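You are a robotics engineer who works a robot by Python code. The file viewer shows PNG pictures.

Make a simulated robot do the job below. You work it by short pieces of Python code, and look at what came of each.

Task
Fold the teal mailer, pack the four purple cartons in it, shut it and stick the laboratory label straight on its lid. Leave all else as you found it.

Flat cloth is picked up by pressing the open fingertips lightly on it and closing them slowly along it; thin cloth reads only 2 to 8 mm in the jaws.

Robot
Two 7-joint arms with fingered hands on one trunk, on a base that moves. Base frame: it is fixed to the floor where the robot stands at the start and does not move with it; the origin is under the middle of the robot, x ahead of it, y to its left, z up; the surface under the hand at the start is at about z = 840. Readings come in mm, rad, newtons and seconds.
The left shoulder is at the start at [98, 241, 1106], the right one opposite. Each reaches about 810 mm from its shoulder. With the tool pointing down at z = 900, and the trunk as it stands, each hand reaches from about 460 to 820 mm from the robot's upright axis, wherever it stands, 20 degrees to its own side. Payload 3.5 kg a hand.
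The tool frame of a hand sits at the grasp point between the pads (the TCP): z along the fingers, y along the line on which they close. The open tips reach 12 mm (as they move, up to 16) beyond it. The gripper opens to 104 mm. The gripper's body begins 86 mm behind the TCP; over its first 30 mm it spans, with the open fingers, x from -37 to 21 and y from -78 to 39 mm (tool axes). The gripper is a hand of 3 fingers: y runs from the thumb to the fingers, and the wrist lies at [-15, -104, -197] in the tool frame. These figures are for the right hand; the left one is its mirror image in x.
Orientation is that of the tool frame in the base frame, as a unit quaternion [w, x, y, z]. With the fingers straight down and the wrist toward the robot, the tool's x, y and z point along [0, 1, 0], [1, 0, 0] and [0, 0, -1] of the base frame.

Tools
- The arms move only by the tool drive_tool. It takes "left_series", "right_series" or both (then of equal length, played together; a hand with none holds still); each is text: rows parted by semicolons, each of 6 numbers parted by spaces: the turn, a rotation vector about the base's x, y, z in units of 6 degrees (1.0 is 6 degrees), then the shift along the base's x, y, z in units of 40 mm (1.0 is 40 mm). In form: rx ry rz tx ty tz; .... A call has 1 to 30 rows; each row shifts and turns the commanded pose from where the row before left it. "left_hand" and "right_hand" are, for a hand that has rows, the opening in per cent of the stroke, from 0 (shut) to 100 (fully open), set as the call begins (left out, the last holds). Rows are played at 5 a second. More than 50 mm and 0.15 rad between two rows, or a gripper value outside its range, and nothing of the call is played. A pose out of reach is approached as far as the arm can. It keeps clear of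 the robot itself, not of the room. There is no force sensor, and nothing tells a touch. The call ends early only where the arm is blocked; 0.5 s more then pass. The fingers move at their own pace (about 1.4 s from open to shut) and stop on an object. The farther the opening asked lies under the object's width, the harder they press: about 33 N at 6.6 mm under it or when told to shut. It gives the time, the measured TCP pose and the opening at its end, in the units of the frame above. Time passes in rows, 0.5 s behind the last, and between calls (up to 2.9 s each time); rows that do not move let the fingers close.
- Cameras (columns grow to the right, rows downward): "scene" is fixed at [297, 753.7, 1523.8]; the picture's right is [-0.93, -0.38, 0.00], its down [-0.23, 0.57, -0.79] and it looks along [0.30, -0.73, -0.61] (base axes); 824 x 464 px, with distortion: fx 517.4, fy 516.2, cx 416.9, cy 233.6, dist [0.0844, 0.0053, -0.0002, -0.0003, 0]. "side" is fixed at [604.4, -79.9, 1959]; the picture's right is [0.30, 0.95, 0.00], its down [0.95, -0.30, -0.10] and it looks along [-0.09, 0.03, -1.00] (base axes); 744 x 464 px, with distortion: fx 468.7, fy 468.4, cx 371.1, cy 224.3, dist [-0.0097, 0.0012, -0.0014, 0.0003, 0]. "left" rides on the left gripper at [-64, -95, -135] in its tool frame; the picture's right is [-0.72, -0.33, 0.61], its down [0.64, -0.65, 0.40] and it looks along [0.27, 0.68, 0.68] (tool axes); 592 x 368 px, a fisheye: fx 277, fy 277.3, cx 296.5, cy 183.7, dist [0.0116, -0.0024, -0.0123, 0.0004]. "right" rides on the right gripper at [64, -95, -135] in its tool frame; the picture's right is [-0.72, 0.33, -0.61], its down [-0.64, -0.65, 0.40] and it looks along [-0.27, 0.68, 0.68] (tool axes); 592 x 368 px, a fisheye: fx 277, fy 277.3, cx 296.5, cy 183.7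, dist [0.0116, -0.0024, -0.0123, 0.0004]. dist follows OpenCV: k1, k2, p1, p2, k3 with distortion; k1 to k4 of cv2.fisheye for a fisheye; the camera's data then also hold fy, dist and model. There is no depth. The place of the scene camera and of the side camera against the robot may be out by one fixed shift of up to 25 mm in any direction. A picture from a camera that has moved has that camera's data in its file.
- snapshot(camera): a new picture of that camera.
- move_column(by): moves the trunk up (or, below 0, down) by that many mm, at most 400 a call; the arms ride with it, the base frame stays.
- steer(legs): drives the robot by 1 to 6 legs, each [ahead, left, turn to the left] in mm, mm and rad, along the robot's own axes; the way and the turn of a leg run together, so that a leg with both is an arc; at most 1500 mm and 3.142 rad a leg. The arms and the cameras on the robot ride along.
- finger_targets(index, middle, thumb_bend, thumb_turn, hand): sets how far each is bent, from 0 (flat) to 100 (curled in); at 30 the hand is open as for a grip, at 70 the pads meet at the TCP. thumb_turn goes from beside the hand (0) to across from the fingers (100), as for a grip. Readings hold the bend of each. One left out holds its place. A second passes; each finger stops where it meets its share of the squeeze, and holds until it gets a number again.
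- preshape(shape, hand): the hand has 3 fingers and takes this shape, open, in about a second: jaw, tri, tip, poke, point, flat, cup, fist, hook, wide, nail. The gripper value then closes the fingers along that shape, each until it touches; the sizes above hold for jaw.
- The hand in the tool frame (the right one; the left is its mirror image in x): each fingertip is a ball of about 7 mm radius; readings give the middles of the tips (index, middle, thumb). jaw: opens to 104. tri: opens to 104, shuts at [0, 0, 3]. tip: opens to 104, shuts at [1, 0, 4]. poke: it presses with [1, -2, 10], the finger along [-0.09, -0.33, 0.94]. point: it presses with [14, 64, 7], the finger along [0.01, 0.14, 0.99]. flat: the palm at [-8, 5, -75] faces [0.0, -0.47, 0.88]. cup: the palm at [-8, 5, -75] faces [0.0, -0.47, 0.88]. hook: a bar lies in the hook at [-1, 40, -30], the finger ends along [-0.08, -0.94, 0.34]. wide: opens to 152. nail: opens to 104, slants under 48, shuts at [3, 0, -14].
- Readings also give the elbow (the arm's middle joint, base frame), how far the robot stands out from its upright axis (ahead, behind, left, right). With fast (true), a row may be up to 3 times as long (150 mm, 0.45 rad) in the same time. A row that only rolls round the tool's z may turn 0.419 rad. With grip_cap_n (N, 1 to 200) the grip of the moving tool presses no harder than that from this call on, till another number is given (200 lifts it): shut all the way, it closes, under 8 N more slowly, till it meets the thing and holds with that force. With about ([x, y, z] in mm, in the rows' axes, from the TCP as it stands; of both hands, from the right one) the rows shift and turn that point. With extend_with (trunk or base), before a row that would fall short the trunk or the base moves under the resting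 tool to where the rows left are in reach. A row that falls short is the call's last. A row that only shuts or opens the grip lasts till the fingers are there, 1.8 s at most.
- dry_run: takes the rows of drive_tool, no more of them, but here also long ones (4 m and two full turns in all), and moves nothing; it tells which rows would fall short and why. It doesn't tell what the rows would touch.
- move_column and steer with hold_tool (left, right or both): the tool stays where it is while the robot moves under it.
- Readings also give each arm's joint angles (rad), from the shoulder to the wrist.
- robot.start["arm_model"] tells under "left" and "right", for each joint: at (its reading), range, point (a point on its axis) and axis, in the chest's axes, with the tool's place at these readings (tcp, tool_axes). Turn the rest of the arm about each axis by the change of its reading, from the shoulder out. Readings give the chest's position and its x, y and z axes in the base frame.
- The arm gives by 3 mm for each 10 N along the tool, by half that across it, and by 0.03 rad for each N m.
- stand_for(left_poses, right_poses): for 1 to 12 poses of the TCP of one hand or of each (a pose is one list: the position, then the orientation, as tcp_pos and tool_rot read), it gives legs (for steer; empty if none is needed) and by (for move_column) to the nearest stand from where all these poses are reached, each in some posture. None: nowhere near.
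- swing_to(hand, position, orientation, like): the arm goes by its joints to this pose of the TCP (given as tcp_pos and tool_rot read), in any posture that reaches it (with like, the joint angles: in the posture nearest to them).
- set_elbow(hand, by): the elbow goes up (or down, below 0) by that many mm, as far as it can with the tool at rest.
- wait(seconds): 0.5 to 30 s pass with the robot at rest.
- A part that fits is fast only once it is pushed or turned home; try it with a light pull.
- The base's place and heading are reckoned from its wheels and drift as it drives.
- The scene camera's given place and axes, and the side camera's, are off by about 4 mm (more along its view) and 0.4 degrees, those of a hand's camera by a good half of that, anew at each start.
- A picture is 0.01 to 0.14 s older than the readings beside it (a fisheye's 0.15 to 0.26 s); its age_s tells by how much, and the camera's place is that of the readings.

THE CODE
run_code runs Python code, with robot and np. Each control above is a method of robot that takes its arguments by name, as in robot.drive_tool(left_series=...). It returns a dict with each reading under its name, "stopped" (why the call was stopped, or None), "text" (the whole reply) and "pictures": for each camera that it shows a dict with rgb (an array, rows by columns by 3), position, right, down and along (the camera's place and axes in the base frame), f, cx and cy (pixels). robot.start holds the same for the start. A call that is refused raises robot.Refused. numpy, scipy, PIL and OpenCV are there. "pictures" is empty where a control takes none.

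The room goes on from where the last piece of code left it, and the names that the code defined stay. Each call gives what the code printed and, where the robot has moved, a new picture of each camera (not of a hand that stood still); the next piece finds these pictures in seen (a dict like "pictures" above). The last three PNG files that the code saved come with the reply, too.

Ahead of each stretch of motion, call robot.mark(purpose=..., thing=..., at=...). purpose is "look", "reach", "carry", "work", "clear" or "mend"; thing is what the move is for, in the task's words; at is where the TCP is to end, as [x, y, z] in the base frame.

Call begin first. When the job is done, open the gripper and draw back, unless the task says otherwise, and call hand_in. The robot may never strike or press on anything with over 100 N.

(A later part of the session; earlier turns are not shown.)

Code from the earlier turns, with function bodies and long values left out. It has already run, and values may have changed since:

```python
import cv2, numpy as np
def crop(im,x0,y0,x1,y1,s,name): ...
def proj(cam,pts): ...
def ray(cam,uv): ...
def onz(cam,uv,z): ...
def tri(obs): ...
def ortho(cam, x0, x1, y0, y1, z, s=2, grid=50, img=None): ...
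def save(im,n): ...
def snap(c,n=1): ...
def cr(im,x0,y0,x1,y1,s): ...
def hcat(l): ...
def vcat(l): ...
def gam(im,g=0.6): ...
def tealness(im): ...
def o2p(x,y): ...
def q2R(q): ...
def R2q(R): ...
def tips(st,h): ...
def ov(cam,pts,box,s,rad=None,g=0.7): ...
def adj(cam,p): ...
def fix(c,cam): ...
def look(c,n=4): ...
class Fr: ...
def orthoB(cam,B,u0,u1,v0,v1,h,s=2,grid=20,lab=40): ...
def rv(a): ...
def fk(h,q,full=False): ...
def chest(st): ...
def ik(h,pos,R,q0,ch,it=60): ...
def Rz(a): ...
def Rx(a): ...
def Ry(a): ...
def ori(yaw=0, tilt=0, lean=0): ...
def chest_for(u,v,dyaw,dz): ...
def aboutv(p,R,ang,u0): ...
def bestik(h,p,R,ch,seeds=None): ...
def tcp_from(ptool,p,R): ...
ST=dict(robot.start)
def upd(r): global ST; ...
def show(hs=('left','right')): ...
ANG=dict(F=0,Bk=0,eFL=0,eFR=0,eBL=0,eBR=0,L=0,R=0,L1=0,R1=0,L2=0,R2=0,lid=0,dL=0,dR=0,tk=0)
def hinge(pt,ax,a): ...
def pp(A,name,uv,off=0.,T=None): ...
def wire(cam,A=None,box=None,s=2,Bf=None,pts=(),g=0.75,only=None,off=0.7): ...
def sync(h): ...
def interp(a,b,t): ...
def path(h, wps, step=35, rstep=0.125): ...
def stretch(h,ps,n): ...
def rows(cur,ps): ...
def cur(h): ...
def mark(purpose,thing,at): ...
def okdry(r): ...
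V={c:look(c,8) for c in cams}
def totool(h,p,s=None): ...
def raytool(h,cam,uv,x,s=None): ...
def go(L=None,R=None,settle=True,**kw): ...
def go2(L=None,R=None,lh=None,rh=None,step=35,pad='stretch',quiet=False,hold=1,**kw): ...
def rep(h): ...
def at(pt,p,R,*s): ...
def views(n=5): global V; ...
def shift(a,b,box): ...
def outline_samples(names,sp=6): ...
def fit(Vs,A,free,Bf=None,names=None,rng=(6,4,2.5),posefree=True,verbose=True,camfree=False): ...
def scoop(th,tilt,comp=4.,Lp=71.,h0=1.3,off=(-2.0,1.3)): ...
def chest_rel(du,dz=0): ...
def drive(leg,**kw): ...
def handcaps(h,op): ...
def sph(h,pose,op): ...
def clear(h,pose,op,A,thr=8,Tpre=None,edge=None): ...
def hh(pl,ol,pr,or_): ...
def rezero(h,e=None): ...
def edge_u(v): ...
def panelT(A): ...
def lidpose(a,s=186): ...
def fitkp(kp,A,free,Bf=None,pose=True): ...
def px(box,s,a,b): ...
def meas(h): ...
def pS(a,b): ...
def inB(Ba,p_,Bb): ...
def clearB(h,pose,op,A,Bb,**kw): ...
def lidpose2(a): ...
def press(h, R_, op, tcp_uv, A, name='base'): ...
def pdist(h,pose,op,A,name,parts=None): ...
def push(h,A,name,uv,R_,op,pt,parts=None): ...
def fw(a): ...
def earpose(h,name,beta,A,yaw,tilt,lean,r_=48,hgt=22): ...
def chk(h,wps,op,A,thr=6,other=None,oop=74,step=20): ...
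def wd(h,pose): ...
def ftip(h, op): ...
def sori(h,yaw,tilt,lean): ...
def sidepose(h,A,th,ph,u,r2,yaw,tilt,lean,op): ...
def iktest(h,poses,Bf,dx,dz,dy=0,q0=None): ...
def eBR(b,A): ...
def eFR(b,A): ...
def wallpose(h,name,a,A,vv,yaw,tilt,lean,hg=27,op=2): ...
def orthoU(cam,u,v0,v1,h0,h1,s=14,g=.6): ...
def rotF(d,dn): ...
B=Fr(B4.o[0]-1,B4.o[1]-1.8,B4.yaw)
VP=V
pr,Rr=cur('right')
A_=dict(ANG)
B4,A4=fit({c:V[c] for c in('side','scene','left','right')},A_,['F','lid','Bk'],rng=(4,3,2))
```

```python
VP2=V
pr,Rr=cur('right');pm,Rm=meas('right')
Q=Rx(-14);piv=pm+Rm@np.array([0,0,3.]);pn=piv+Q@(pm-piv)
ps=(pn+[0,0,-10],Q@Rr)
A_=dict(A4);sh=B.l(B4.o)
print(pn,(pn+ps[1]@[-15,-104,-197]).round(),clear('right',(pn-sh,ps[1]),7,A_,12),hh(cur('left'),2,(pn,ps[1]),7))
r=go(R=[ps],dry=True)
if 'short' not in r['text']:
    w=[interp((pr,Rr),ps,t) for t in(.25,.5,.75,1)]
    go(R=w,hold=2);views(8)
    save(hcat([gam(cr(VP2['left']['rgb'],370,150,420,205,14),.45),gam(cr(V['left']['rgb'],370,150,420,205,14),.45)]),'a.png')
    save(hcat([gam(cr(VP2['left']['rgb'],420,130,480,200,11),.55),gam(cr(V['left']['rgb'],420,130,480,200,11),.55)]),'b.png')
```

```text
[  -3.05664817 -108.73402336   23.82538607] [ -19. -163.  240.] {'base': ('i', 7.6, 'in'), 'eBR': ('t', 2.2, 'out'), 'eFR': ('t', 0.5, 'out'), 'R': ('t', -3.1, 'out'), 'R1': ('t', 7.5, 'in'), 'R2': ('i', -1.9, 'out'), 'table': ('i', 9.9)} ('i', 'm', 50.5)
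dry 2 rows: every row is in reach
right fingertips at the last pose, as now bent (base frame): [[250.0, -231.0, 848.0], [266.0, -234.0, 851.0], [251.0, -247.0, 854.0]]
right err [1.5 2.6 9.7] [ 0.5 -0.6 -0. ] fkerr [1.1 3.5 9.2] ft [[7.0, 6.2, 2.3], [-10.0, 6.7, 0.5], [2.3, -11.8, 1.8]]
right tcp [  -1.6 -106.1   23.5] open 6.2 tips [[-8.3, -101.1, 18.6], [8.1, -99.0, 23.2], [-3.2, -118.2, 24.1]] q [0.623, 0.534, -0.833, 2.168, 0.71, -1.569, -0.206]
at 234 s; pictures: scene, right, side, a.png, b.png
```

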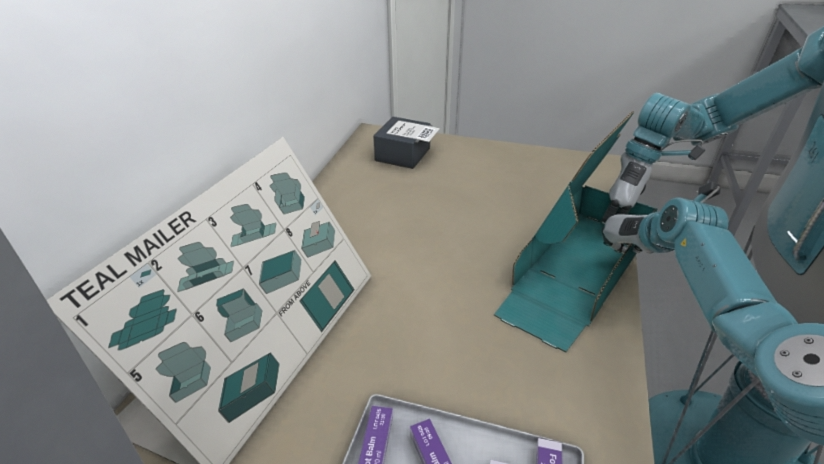

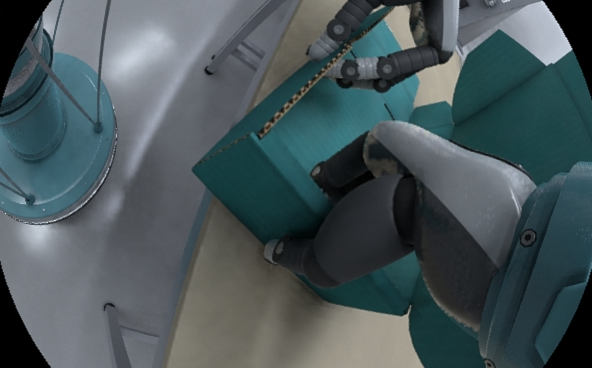

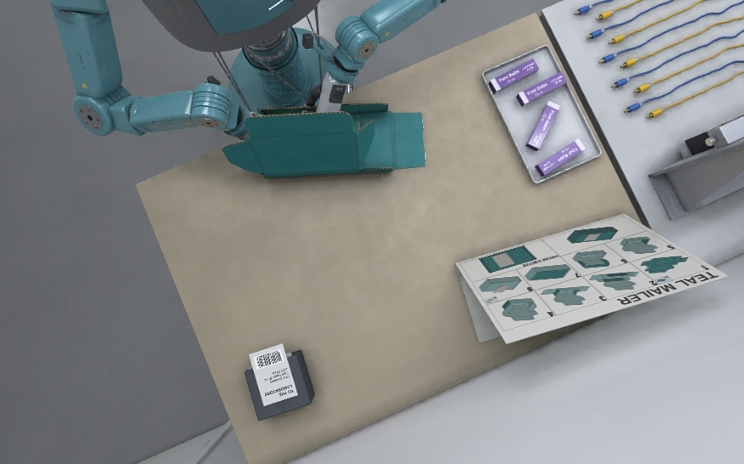

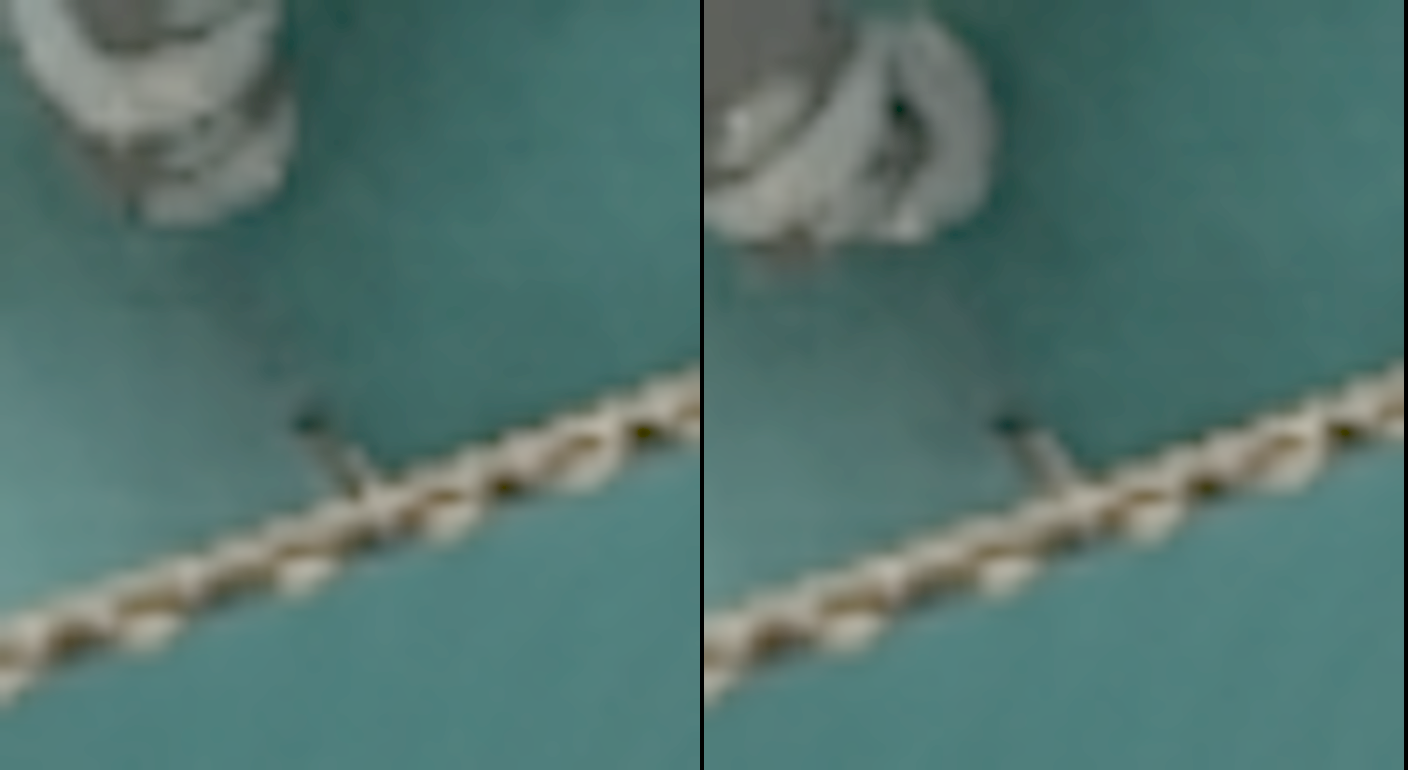

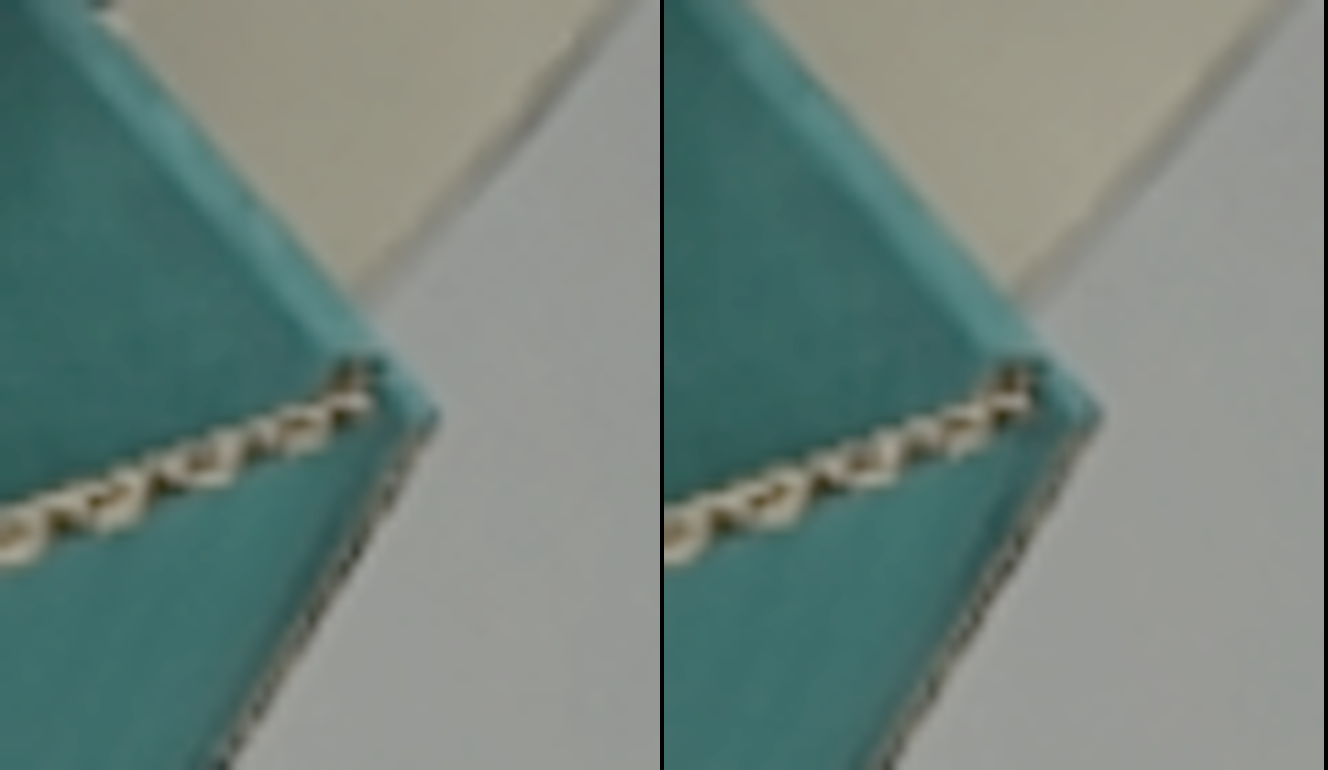

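```python
pr,Rr=cur('right')
mark('clear','right side wall of the teal mailer',pr+[0,2,8])
go(R=[(pr+[0,1.5,5.5],Rr,6)],hold=0,quiet=True)
go(R=[(pr+[0,2,8],Rr,1.5)],rh=30,hold=2);views(8)
save(hcat([gam(cr(V['right']['rgb'],160,100,420,330,3),.6),gam(cr(V['left']['rgb'],300,40,480,230,4.5),.55)]),'a.png')
```

```text
right err [0.  0.8 0.3] [-0.1 -0.1 -0. ] fkerr [-0.2 -0.3  0.3] ft [[5.8, 27.9, 2.4], [-11.3, 22.2, 2.6], [0.3, -25.1, 3.6]]
right tcp [  -3.  -105.9   22.1] open 34.4 tips [[-9.3, -79.9, 12.1], [7.8, -84.1, 16.1], [-1.8, -131.1, 24.7]] q [0.632, 0.525, -0.84, 2.161, 0.714, -1.587, -0.201]
at 236 s; pictures: scene, right, side, a.png
```

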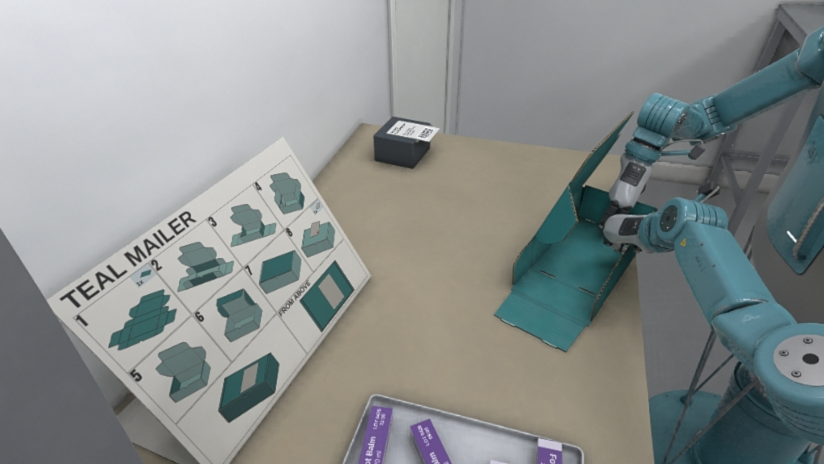

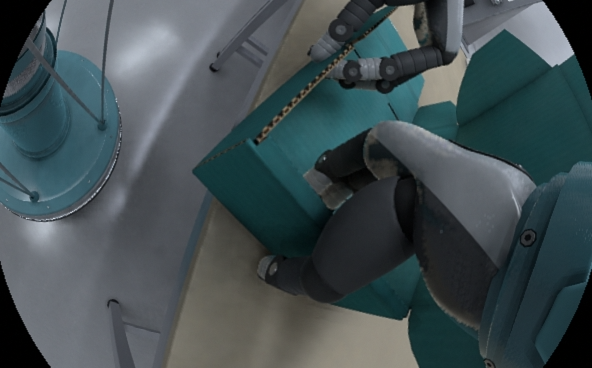

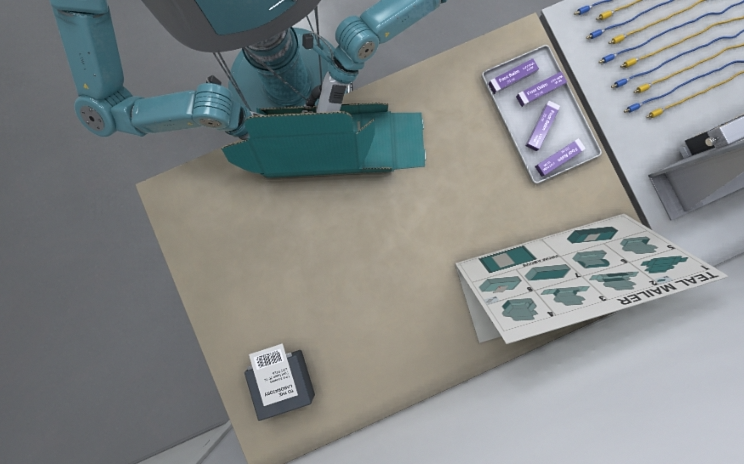

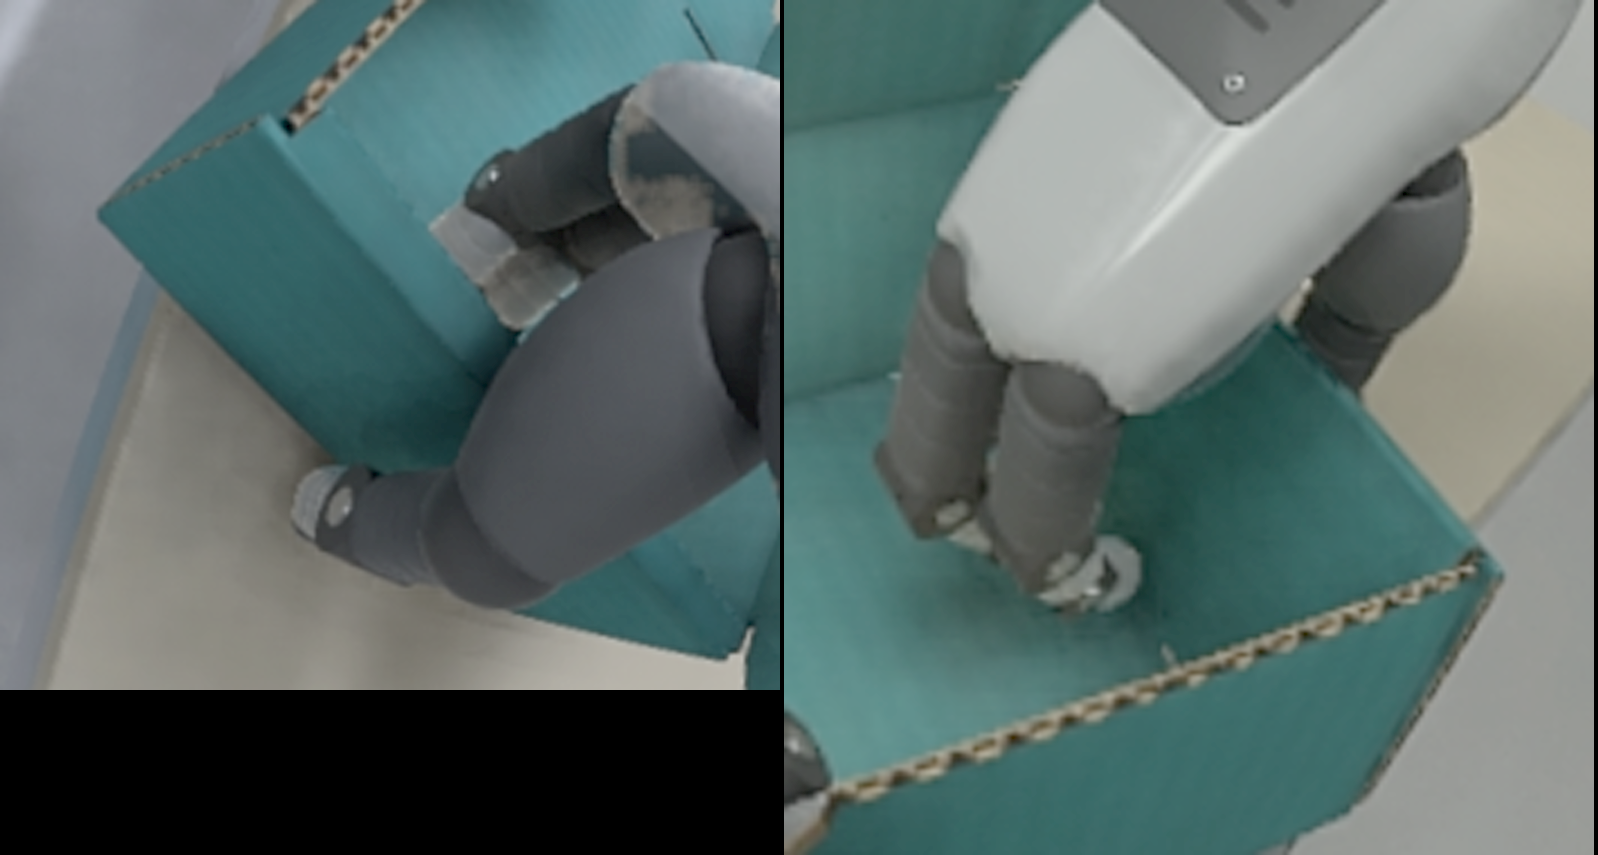

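```python
A_=dict(ANG);A_.update(F=90,R=88,R1=80,R2=90,eFR=90,eBR=90,Bk=84,lid=25)
B4,A4=fit({c:V[c] for c in('side','scene','left','right')},A_,['F','lid','Bk'],rng=(4,3,2))
B=Fr(B4.o[0]-.5,B4.o[1]-1.2,B4.yaw);ANG.update(A4);ANG.update(R=90,R1=85,R2=95)
show()
pR=(np.array([10,-113.5,25.]),ori(92,5,-4))
print(clear('right',pR,7,ANG,14),wd('right',pR))
for o,u in[((-90,5,14),-42),((-85,10,16),-44),((-80,10,20),-46)]:
    R_=ori(*o);p=at(ftip('left',30),(u,-112.5,75+7),R_);print(o,p[0].round(),clear('left',p,30,ANG,14),hh(p,30,pR,7),wd('left',p),[(p[0]+R_@t).round(1).tolist() for t in([-6,22.5,3.5],[11,22.5,3.8])])
    go(L=[(np.array([-78,-5,100.]),ori(-8,3,-28)),(np.array([-70,-45,115.]),ori(-50,8,-5)),(p[0]+[0,0,14],R_),p],R=[pR],dry=True)
```

```text
shift [-1.6  4.3] dyaw 0.93 {'F': 90.5, 'lid': 26.2, 'Bk': 83.3} {'side': (223, [1.1, 0.0, -0.0]), 'scene': (266, [-0.1, 0.0, -0.0]), 'left': (105, [-1.1, -1.9, 0.1]), 'right': (129, [-0.9, -1.4, 2.2])} rms 0.9
left tcp [-69.3  -5.   46.5] open 0.1 tips [[-65.4, -11.4, 45.9], [-66.6, 1.2, 36.8], [-77.5, -5.9, 46.6]] q [0.997, 0.773, -1.389, 2.199, 0.742, -0.874, 1.347]
right tcp [  -3.  -108.8   22.1] open 34.4 tips [[-8.8, -82.7, 12.1], [8.1, -87.3, 16.1], [-2.2, -134.1, 24.7]] q [0.632, 0.525, -0.84, 2.161, 0.714, -1.587, -0.201]
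{'base': ('t', 11.9, 'in'), 'eBR': ('t', -0.1, 'out'), 'eFR': ('i', 7.0, 'in'), 'R': ('t', -3.1, 'out'), 'R1': ('i', 11.4, 'out'), 'R2': ('i', -0.8, 'out'), 'dR': ('wr', -1.2, 'in'), 'table': ('t', 12.9)} 330
(-90, 5, 14) [-45. -90.  83.] {'eFR': ('i', 3.3, 'in'), 'R': ('i', 1.1, 'in'), 'R1': ('i', -2.1, 'out'), 'R2': ('i', -1.0, 'in')} ('m', 'palm', 17.0) 369 [[-50.3, -112.7, 80.1], [-33.7, -112.7, 83.9]]
dry 18 rows: every row is in reach
left fingertips at the last pose, as now bent (base frame): [[215.0, -208.0, 917.0], [229.0, -213.0, 921.0], [222.0, -199.0, 918.0]]
right fingertips at the last pose, as now bent (base frame): [[266.0, -215.0, 865.0], [281.0, -225.0, 865.0], [259.0, -268.0, 860.0]]
(-85, 10, 16) [-48. -90.  81.] {'F': ('i', 13.5, 'in'), 'eFR': ('i', 2.7, 'in'), 'R': ('i', 0.4, 'in'), 'R1': ('i', -2.3, 'out'), 'R2': ('i', -1.0, 'in')} ('m', 'palm', 17.7) 354 [[-52.2, -113.4, 79.8], [-35.8, -112.0, 84.2]]
dry 17 rows: every row is in reach
left fingertips at the last pose, as now bent (base frame): [[212.0, -208.0, 915.0], [226.0, -212.0, 920.0], [219.0, -198.0, 916.0]]
right fingertips at the last pose, as now bent (base frame): [[267.0, -215.0, 864.0], [282.0, -224.0, 865.0], [261.0, -268.0, 860.0]]
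(-80, 10, 20) [-52. -91.  81.] {'F': ('t', 8.3, 'in'), 'eFR': ('i', 1.8, 'in'), 'R': ('i', -0.5, 'in'), 'R1': ('i', -2.9, 'out'), 'R2': ('i', -1.1, 'in')} ('m', 'palm', 19.9) 331 [[-53.9, -114.1, 79.2], [-38.0, -111.3, 84.8]]
dry 17 rows: every row is in reach
left fingertips at the last pose, as now bent (base frame): [[208.0, -208.0, 915.0], [222.0, -210.0, 920.0], [214.0, -198.0, 915.0]]
right fingertips at the last pose, as now bent (base frame): [[267.0, -215.0, 864.0], [282.0, -224.0, 865.0], [261.0, -268.0, 860.0]]
at 236 s; pictures: scene, side
```

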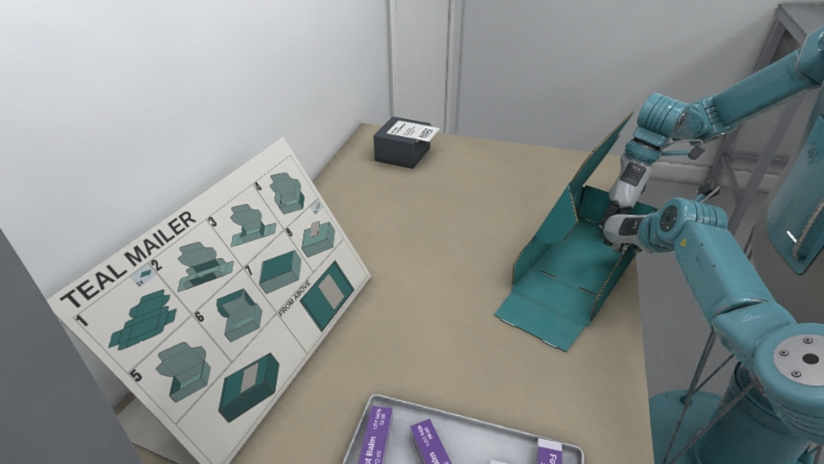

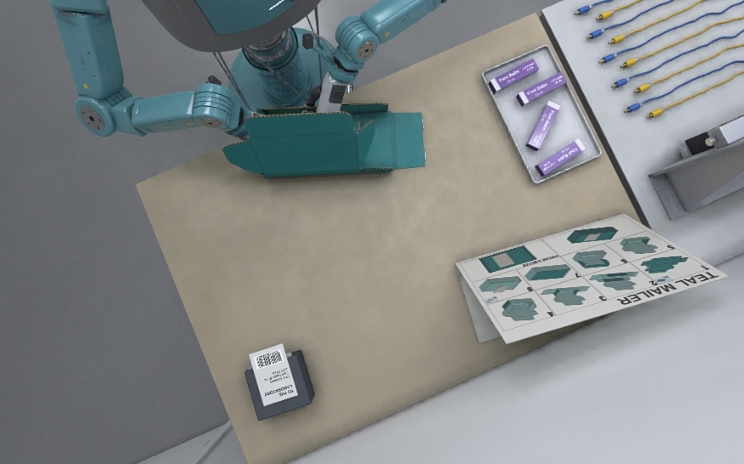

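```python
print([round(edge_u(v)) for v in(-117,-60,0)])
for pR,o,u in[((np.array([6,-113.5,25.]),ori(92,4,-6)),(-88,8,10),-36),((np.array([-36,-113.5,25.]),ori(92,4,-10)),(-90,22,10),12),((np.array([-36,-113.5,25.]),ori(92,4,-10)),(-84,22,10),10),((np.array([-34,-113.5,25.]),ori(92,8,-10)),(-90,28,8),12)]:
    R_=ori(*o);p=at(ftip('left',30),(u,-112.5,75+7),R_)
    print(o,p[0].round(),{k:v[:2] for k,v in clear('left',p,30,ANG,16).items()},{k:v[:2] for k,v in clear('right',pR,7,ANG,16).items() if k in('F','dR','lid','tk')},hh(p,30,pR,7),wd('left',p),wd('right',pR),[(p[0]+R_@t).round(1).tolist() for t in([-6,22.5,3.5],[11,22.5,3.8],[0,-23,3])],'cam',(p[0]+R_@[-64,-95,-135]).round())
```

```text
[-46, -68, -92]
(-88, 8, 10) [-39. -90.  82.] {'eFR': ('i', 4.3), 'R': ('i', 1.4), 'R1': ('i', -1.5), 'R2': ('i', -0.4)} {'dR': ('wr', 5.2)} ('m', 'palm', -0.4) 384 322 [[-44.4, -113.0, 80.6], [-27.6, -112.4, 83.3], [-39.0, -67.6, 75.9]] cam [-127.   20.  190.]
(-90, 22, 10) [ 10. -90.  77.] {'lid': ('wr', -16.7), 'tk': ('wr', -25.9), 'dL': ('wr', -4.2), 'eBR': ('m', 8.2), 'R': ('i', 1.5), 'R1': ('i', -1.6), 'R2': ('i', -0.5)} {'F': ('i', 7.0)} ('i', 'palm', 0.4) 450 280 [[3.6, -112.6, 80.7], [20.4, -112.8, 83.4], [12.4, -70.3, 65.4]] cam [-68.  48. 154.]
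(-84, 22, 10) [  6. -91.  77.] {'lid': ('wr', 4.3), 'tk': ('wr', -5.2), 'dL': ('wr', 14.3), 'eBR': ('m', 9.1), 'R': ('i', 1.0), 'R1': ('i', -1.5), 'R2': ('i', -0.2)} {'F': ('i', 7.0)} ('i', 'palm', -2.2) 430 280 [[1.7, -113.5, 80.7], [18.4, -111.9, 83.4], [6.0, -70.5, 65.4]] cam [-87.  39. 154.]
(-90, 28, 8) [ 11. -91.  74.] {'lid': ('wr', -26.3), 'tk': ('wr', -26.4), 'dL': ('wr', -23.6), 'eBR': ('m', 8.0), 'R': ('i', 1.8), 'R1': ('i', -1.3), 'R2': ('i', -0.2)} {'F': ('i', 9.0)} ('i', 'palm', -0.9) 464 283 [[3.6, -112.6, 81.0], [20.4, -112.8, 83.1], [12.4, -72.2, 61.1]] cam [-63.  56. 139.]
at 236 s; pictures: none, as the robot has not moved
```

```python
res=[]
for ru,rt,rl in[(6,4,-6),(8,10,-6),(10,-4,-6),(12,-10,-6),(6,16,-6),(10,10,-2)]:
  pR=(np.array([ru,-113.5,25.]),ori(92,rt,rl));cR=min([v[1] for k,v in clear('right',pR,7,ANG,40).items() if k in('F','dR','lid','tk')]+[40])
  for o in[(-88,8,10),(-86,18,12),(-84,25,14),(-80,20,18),(-88,15,20)]:
    for op in(30,60,80):
      for u in(-34,-38):
        R_=ori(*o);p=at(ftip('left',op),(u,-112.5,82),R_);cL=min([v[1] for k,v in clear('left',p,op,ANG,40).items() if k in('F','dR','dL','lid','tk','base')]+[40])
        d=hh(p,op,pR,7);res.append((min(d[2],cL+4,cR+8),(ru,rt,rl),o,op,u,d,cL,cR))
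res.sort(key=lambda x:-x[0])
for r_ in res[:10]:print(r_)
```

```text
(9.4, (10, 10, -2), (-88, 8, 10), 30, -38, ('m', 'palm', 12.0), 19.3, 1.4)
(9.4, (10, 10, -2), (-88, 8, 10), 60, -38, ('m', 'palm', 12.0), 19.3, 1.4)
(9.4, (10, 10, -2), (-88, 8, 10), 80, -38, ('m', 'palm', 10.9), 19.3, 1.4)
(9.4, (10, 10, -2), (-86, 18, 12), 30, -38, ('m', 'palm', 13.0), 19.3, 1.4)
(9.4, (10, 10, -2), (-86, 18, 12), 60, -38, ('m', 'palm', 11.5), 17.1, 1.4)
(9.4, (10, 10, -2), (-86, 18, 12), 80, -38, ('m', 'palm', 11.1), 15.8, 1.4)
(9.4, (10, 10, -2), (-84, 25, 14), 30, -38, ('m', 'palm', 12.8), 16.8, 1.4)
(9.4, (10, 10, -2), (-84, 25, 14), 60, -38, ('m', 'palm', 12.0), 13.7, 1.4)
(9.4, (10, 10, -2), (-84, 25, 14), 80, -38, ('m', 'palm', 12.1), 12.1, 1.4)
(9.4, (10, 10, -2), (-80, 20, 18), 30, -34, ('m', 'palm', 10.4), 17.5, 1.4)
at 236 s; pictures: none, as the robot has not moved
```

```python
pR=(np.array([10,-113.5,26.]),ori(92,9,-3))
mark('mend','right inner wall of the teal mailer: hold it out against the ears',pR[0])
go(R=[(np.array([8,-109.,26.]),ori(92,5,-5),6)],rh=18,hold=0,quiet=True,grip_cap_n=15)
go(R=[pR+(2.5,)],rh=0,hold=3)
go(R=[(pR[0]+[0,0,-3],pR[1])],hold=0,quiet=True)
RT=ori(-86,18,11);pT=at(ftip('left',30),(-37,-112.5,82),RT)
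pl,Rl=cur('left')
mark('reach','top of the right side wall of the teal mailer',pT[0])
go(L=[(pl+[0,0,2.5],Rl,1.5)],lh=29,hold=1,quiet=True)
w=[(np.array([-72,2,100.]),ori(-8,5,-28)),(np.array([-62,-40,112.]),ori(-50,12,-8)),(pT[0]+[0,4,14],RT),(pT[0]+[0,0,7],RT,7)]
chk('left',w,30,ANG,7,cur('right'),7)
go(L=w);views(6);rep('right')
save(hcat([wire(V['right'],ANG,(140,30,420,330),2.6,pts=tips(ST,'left')),wire(V['left'],ANG,(180,60,480,368),2.6)]),'a.png')
```

```text
right err [-0.5 -0.  -0.2] [ 0.1 -0.  -0.1] fkerr [-0.3 -0.7 -0.5] ft [[6.3, 11.8, 3.3], [-11.4, 11.8, 3.3], [0.0, -6.8, 1.0]]
right tcp [   9.5 -113.5   25.8] open 13.0 tips [[2.9, -101.5, 24.1], [20.5, -101.0, 25.0], [9.8, -120.1, 23.7]] q [0.403, 0.721, -0.588, 2.128, 1.079, -1.098, -0.466]
chk 18 {'hh': (('mpalm', 4.7), [-44.0, -79.0, 95.0]), 'R1': (('i', 5.3, 'out'), [-40.0, -90.0, 85.0]), 'R2': (('i', 6.2, 'in'), [-40.0, -90.0, 85.0])}
left err [-0.7  1.5 -3.3] [0.  0.2 0.5] fkerr [-0.5  0.5 -2.5] ft [[-6.6, 22.1, 3.2], [11.1, 22.2, 3.4], [0.0, -23.0, 2.8]]
left tcp [-41.  -88.9  81.8] open 27.5 tips [[-46.4, -111.4, 84.3], [-29.1, -110.2, 87.4], [-40.8, -67.8, 72.2]] q [1.438, 0.48, -1.716, 1.915, 1.723, -0.494, -0.787]
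right err [-0.2 -0.3  0. ] [ 0.2  0.  -0.1] fkerr [-0.3 -0.2  0.5] ft [[6.1, 10.9, 3.4], [-10.9, 11.6, 2.2], [0.6, -8.0, 0.8]]
right tcp [   9.8 -113.8   23. ] open 12.9 tips [[3.4, -102.7, 21.1], [20.3, -101.7, 23.3], [9.5, -121.6, 20.9]] q [0.4, 0.719, -0.59, 2.122, 1.079, -1.091, -0.473]
at 245 s; pictures: scene, right, left, side, a.png
```

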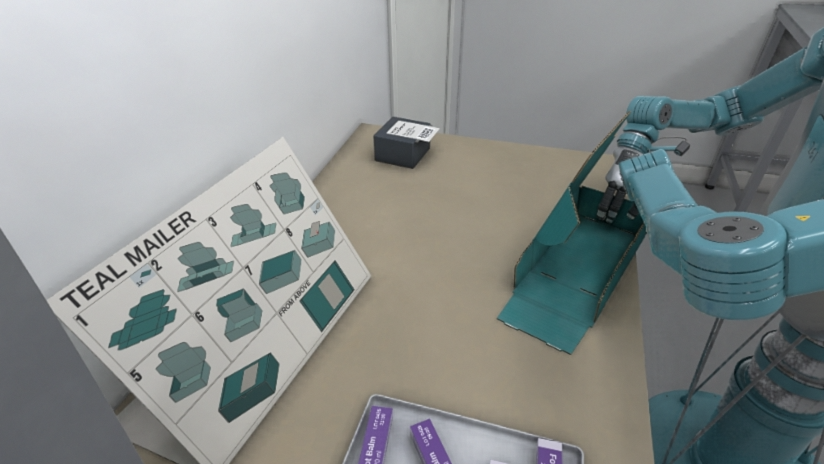

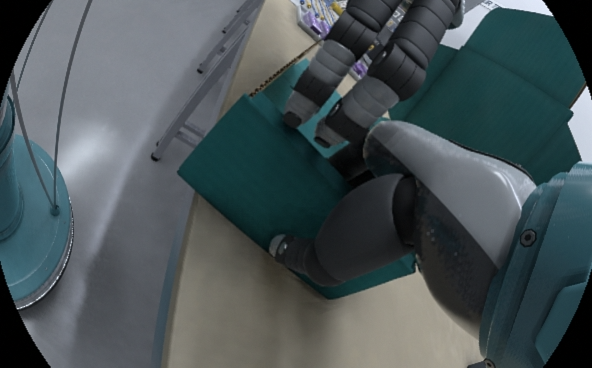

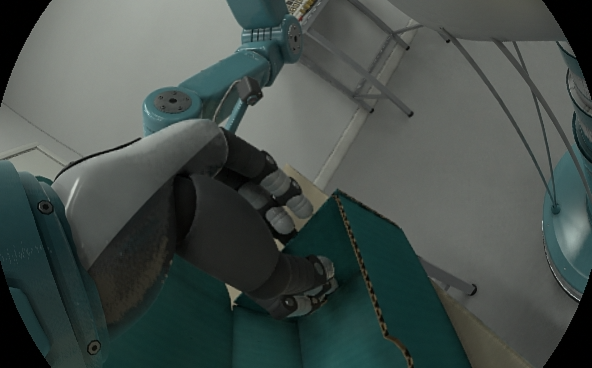

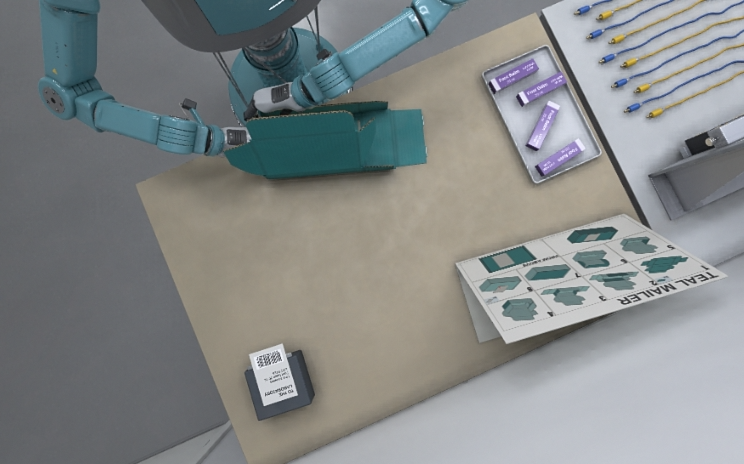

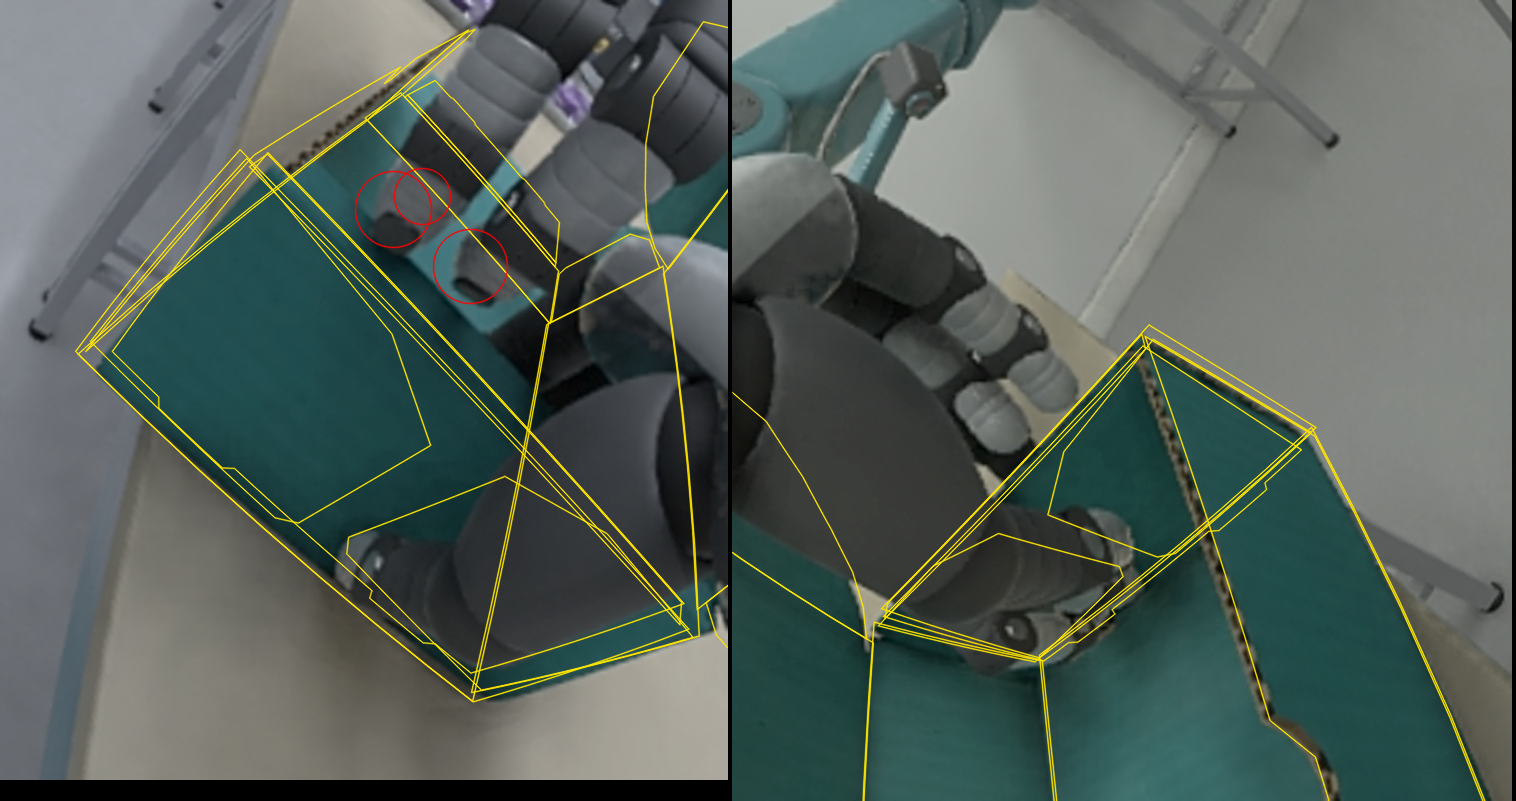

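```python
B4,A4=fit({c:V[c] for c in('side','scene','left','right')},ANG,['F','lid','Bk'],rng=(6,4,3,2))
B5,A5=fit({c:V[c] for c in('left','right')},A4,['F','R'],Bf=B4,rng=(4,3,2))
print('tips in new frames',B4.l(tips(ST,'left')).round(1),B5.l(tips(ST,'left')).round(1),B5.l(tips(ST,'right')).round(1))
VP3=V
save(hcat([gam(cr(V['left']['rgb'],280,180,420,330,6),.4),wire(V['left'],A5,(280,180,420,330),6,Bf=B5,g=.4)]),'a.png')
save(hcat([gam(cr(V['right']['rgb'],230,70,380,210,5.5),.45),wire(V['right'],A5,(230,70,380,210),5.5,Bf=B5,g=.45,only=['R','R1','R2','F'])]),'b.png')
```

```text
shift [1.4 3.8] dyaw 2.12 {'F': 90.9, 'lid': 25.4, 'Bk': 83.6} {'side': (225, [0.5, 0.1, -0.0]), 'scene': (280, [-0.5, -0.0, 0.0]), 'left': (84, [-2.2, -2.9, -2.2]), 'right': (115, [2.4, -1.4, 0.0])} rms 0.93
shift [2.1 1.4] dyaw 2.21 {'F': 90.7, 'R': 90.8} {'left': (83, [-2.5, -0.8, -1.8]), 'right': (118, [2.5, 0.8, 0.3])} rms 0.99
tips in new frames [[ -52.  -113.3   84.3]
 [ -34.6 -112.8   87.4]
 [ -44.8  -70.    72.2]] [[ -52.8 -110.8   84.3]
 [ -35.4 -110.3   87.4]
 [ -45.5  -67.4   72.2]] [[  -2.7 -104.1   21.1]
 [  14.2 -103.7   23.3]
 [   2.7 -123.2   20.9]]
at 245 s; pictures: a.png, b.png
```

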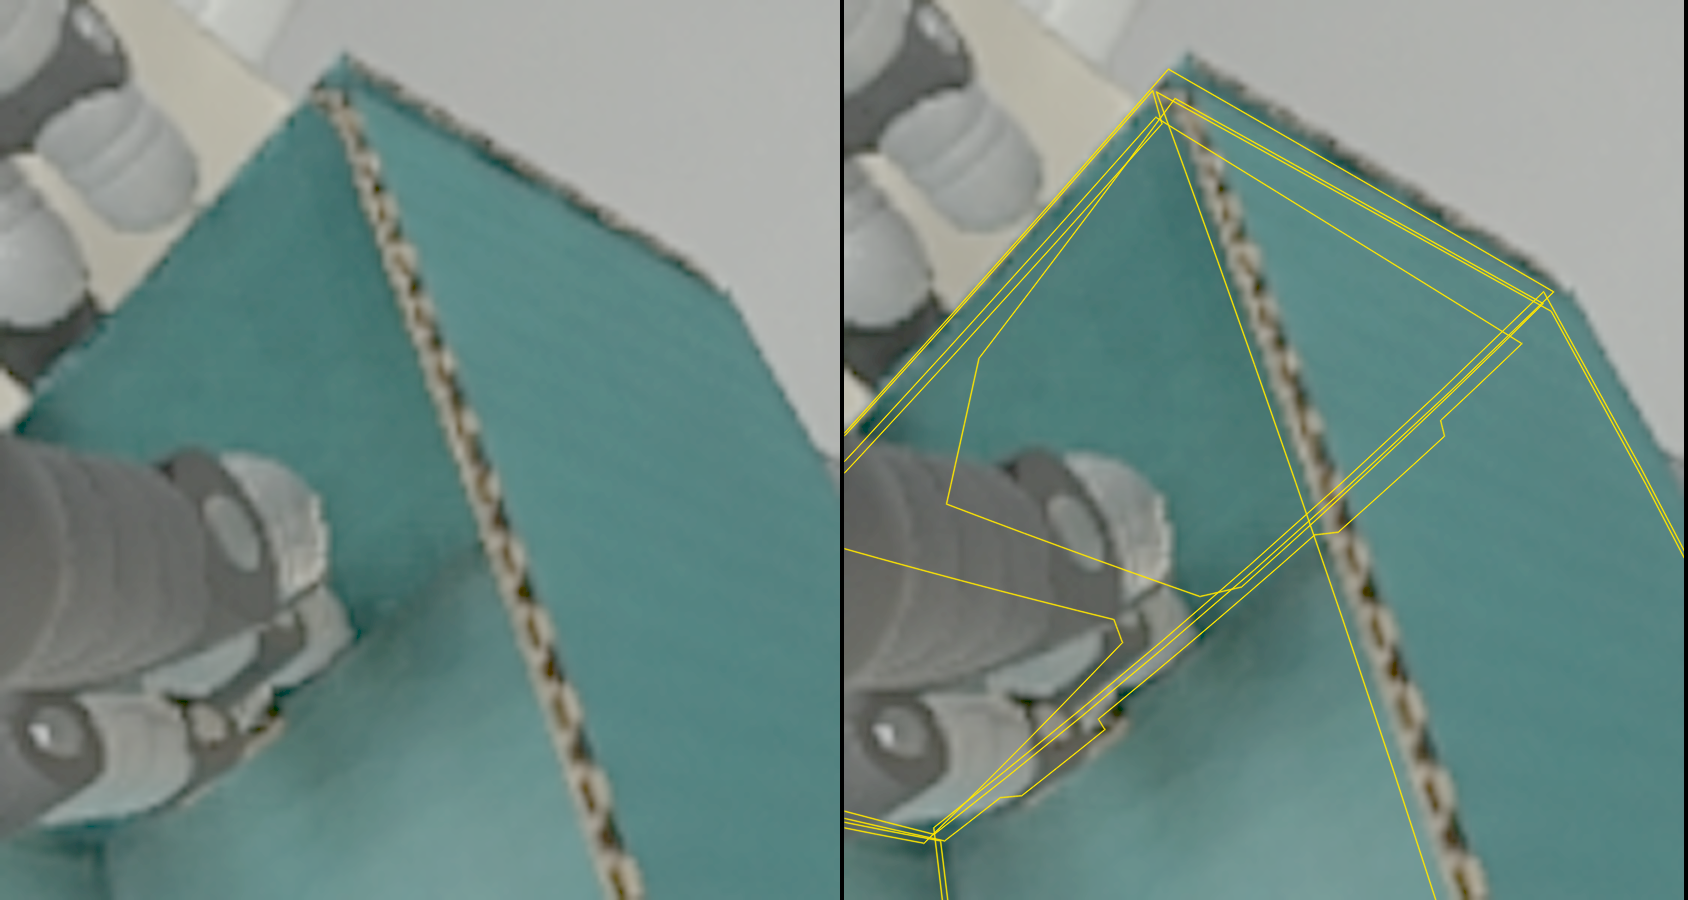

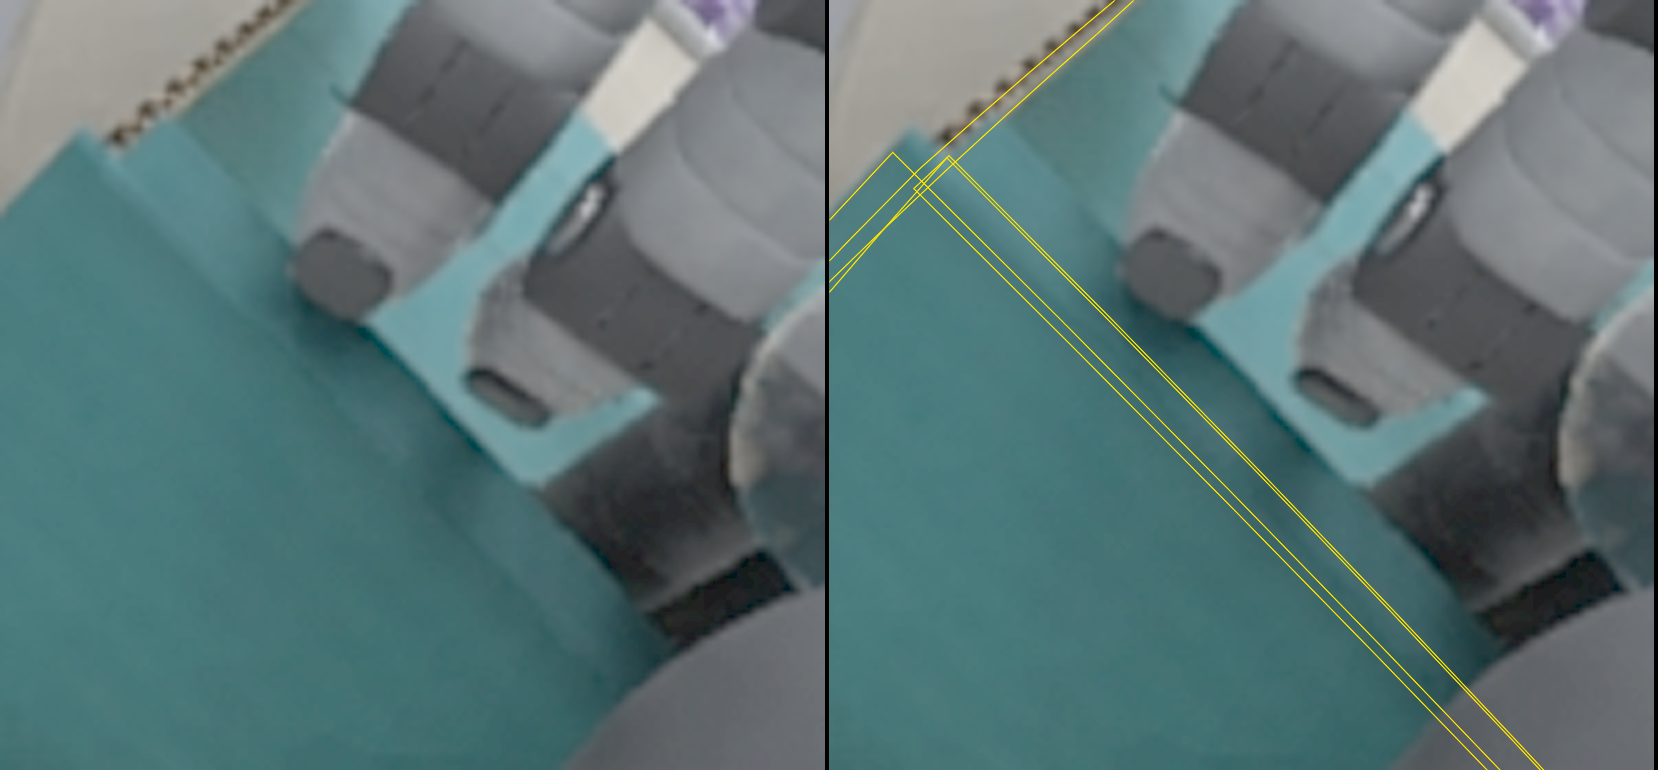

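```python
pl,Rl=cur('left')
mark('work','top of the right side wall of the teal mailer: press it down',pl+[2,-1,-8])
go(L=[(pl+[2,-1.5,-14],Rl,3.5)],hold=2);views(6);rep('right')
save(hcat([gam(cr(V['left']['rgb'],280,180,420,330,6),.4),gam(cr(V['right']['rgb'],230,70,380,210,5.5),.45)]),'a.png')
```

```text
left err [ 0.  -0.5  4.5] [-0.7 -0.2  0.4] fkerr [ 0.  -1.5  4.7] ft [[-5.4, 23.9, 5.5], [11.1, 22.2, 3.4], [0.0, -23.0, 2.8]]
left tcp [-38.3 -92.3  75.6] open 28.6 tips [[-42.2, -117.1, 77.0], [-26.5, -113.6, 81.6], [-38.0, -71.4, 65.8]] q [1.407, 0.471, -1.709, 1.892, 1.726, -0.483, -0.822]
right err [-0.6 -0.2  0.1] [ 0.4 -0.2  0. ] fkerr [-0.3 -0.2  0.8] ft [[6.1, 10.9, 3.4], [-10.9, 11.6, 2.2], [0.4, -7.7, 1.2]]
right tcp [   9.4 -113.7   23.1] open 12.2 tips [[3.0, -102.6, 21.2], [19.9, -101.6, 23.4], [9.4, -121.1, 20.6]] q [0.4, 0.719, -0.59, 2.121, 1.079, -1.089, -0.475]
at 247 s; pictures: scene, left, side, a.png
```

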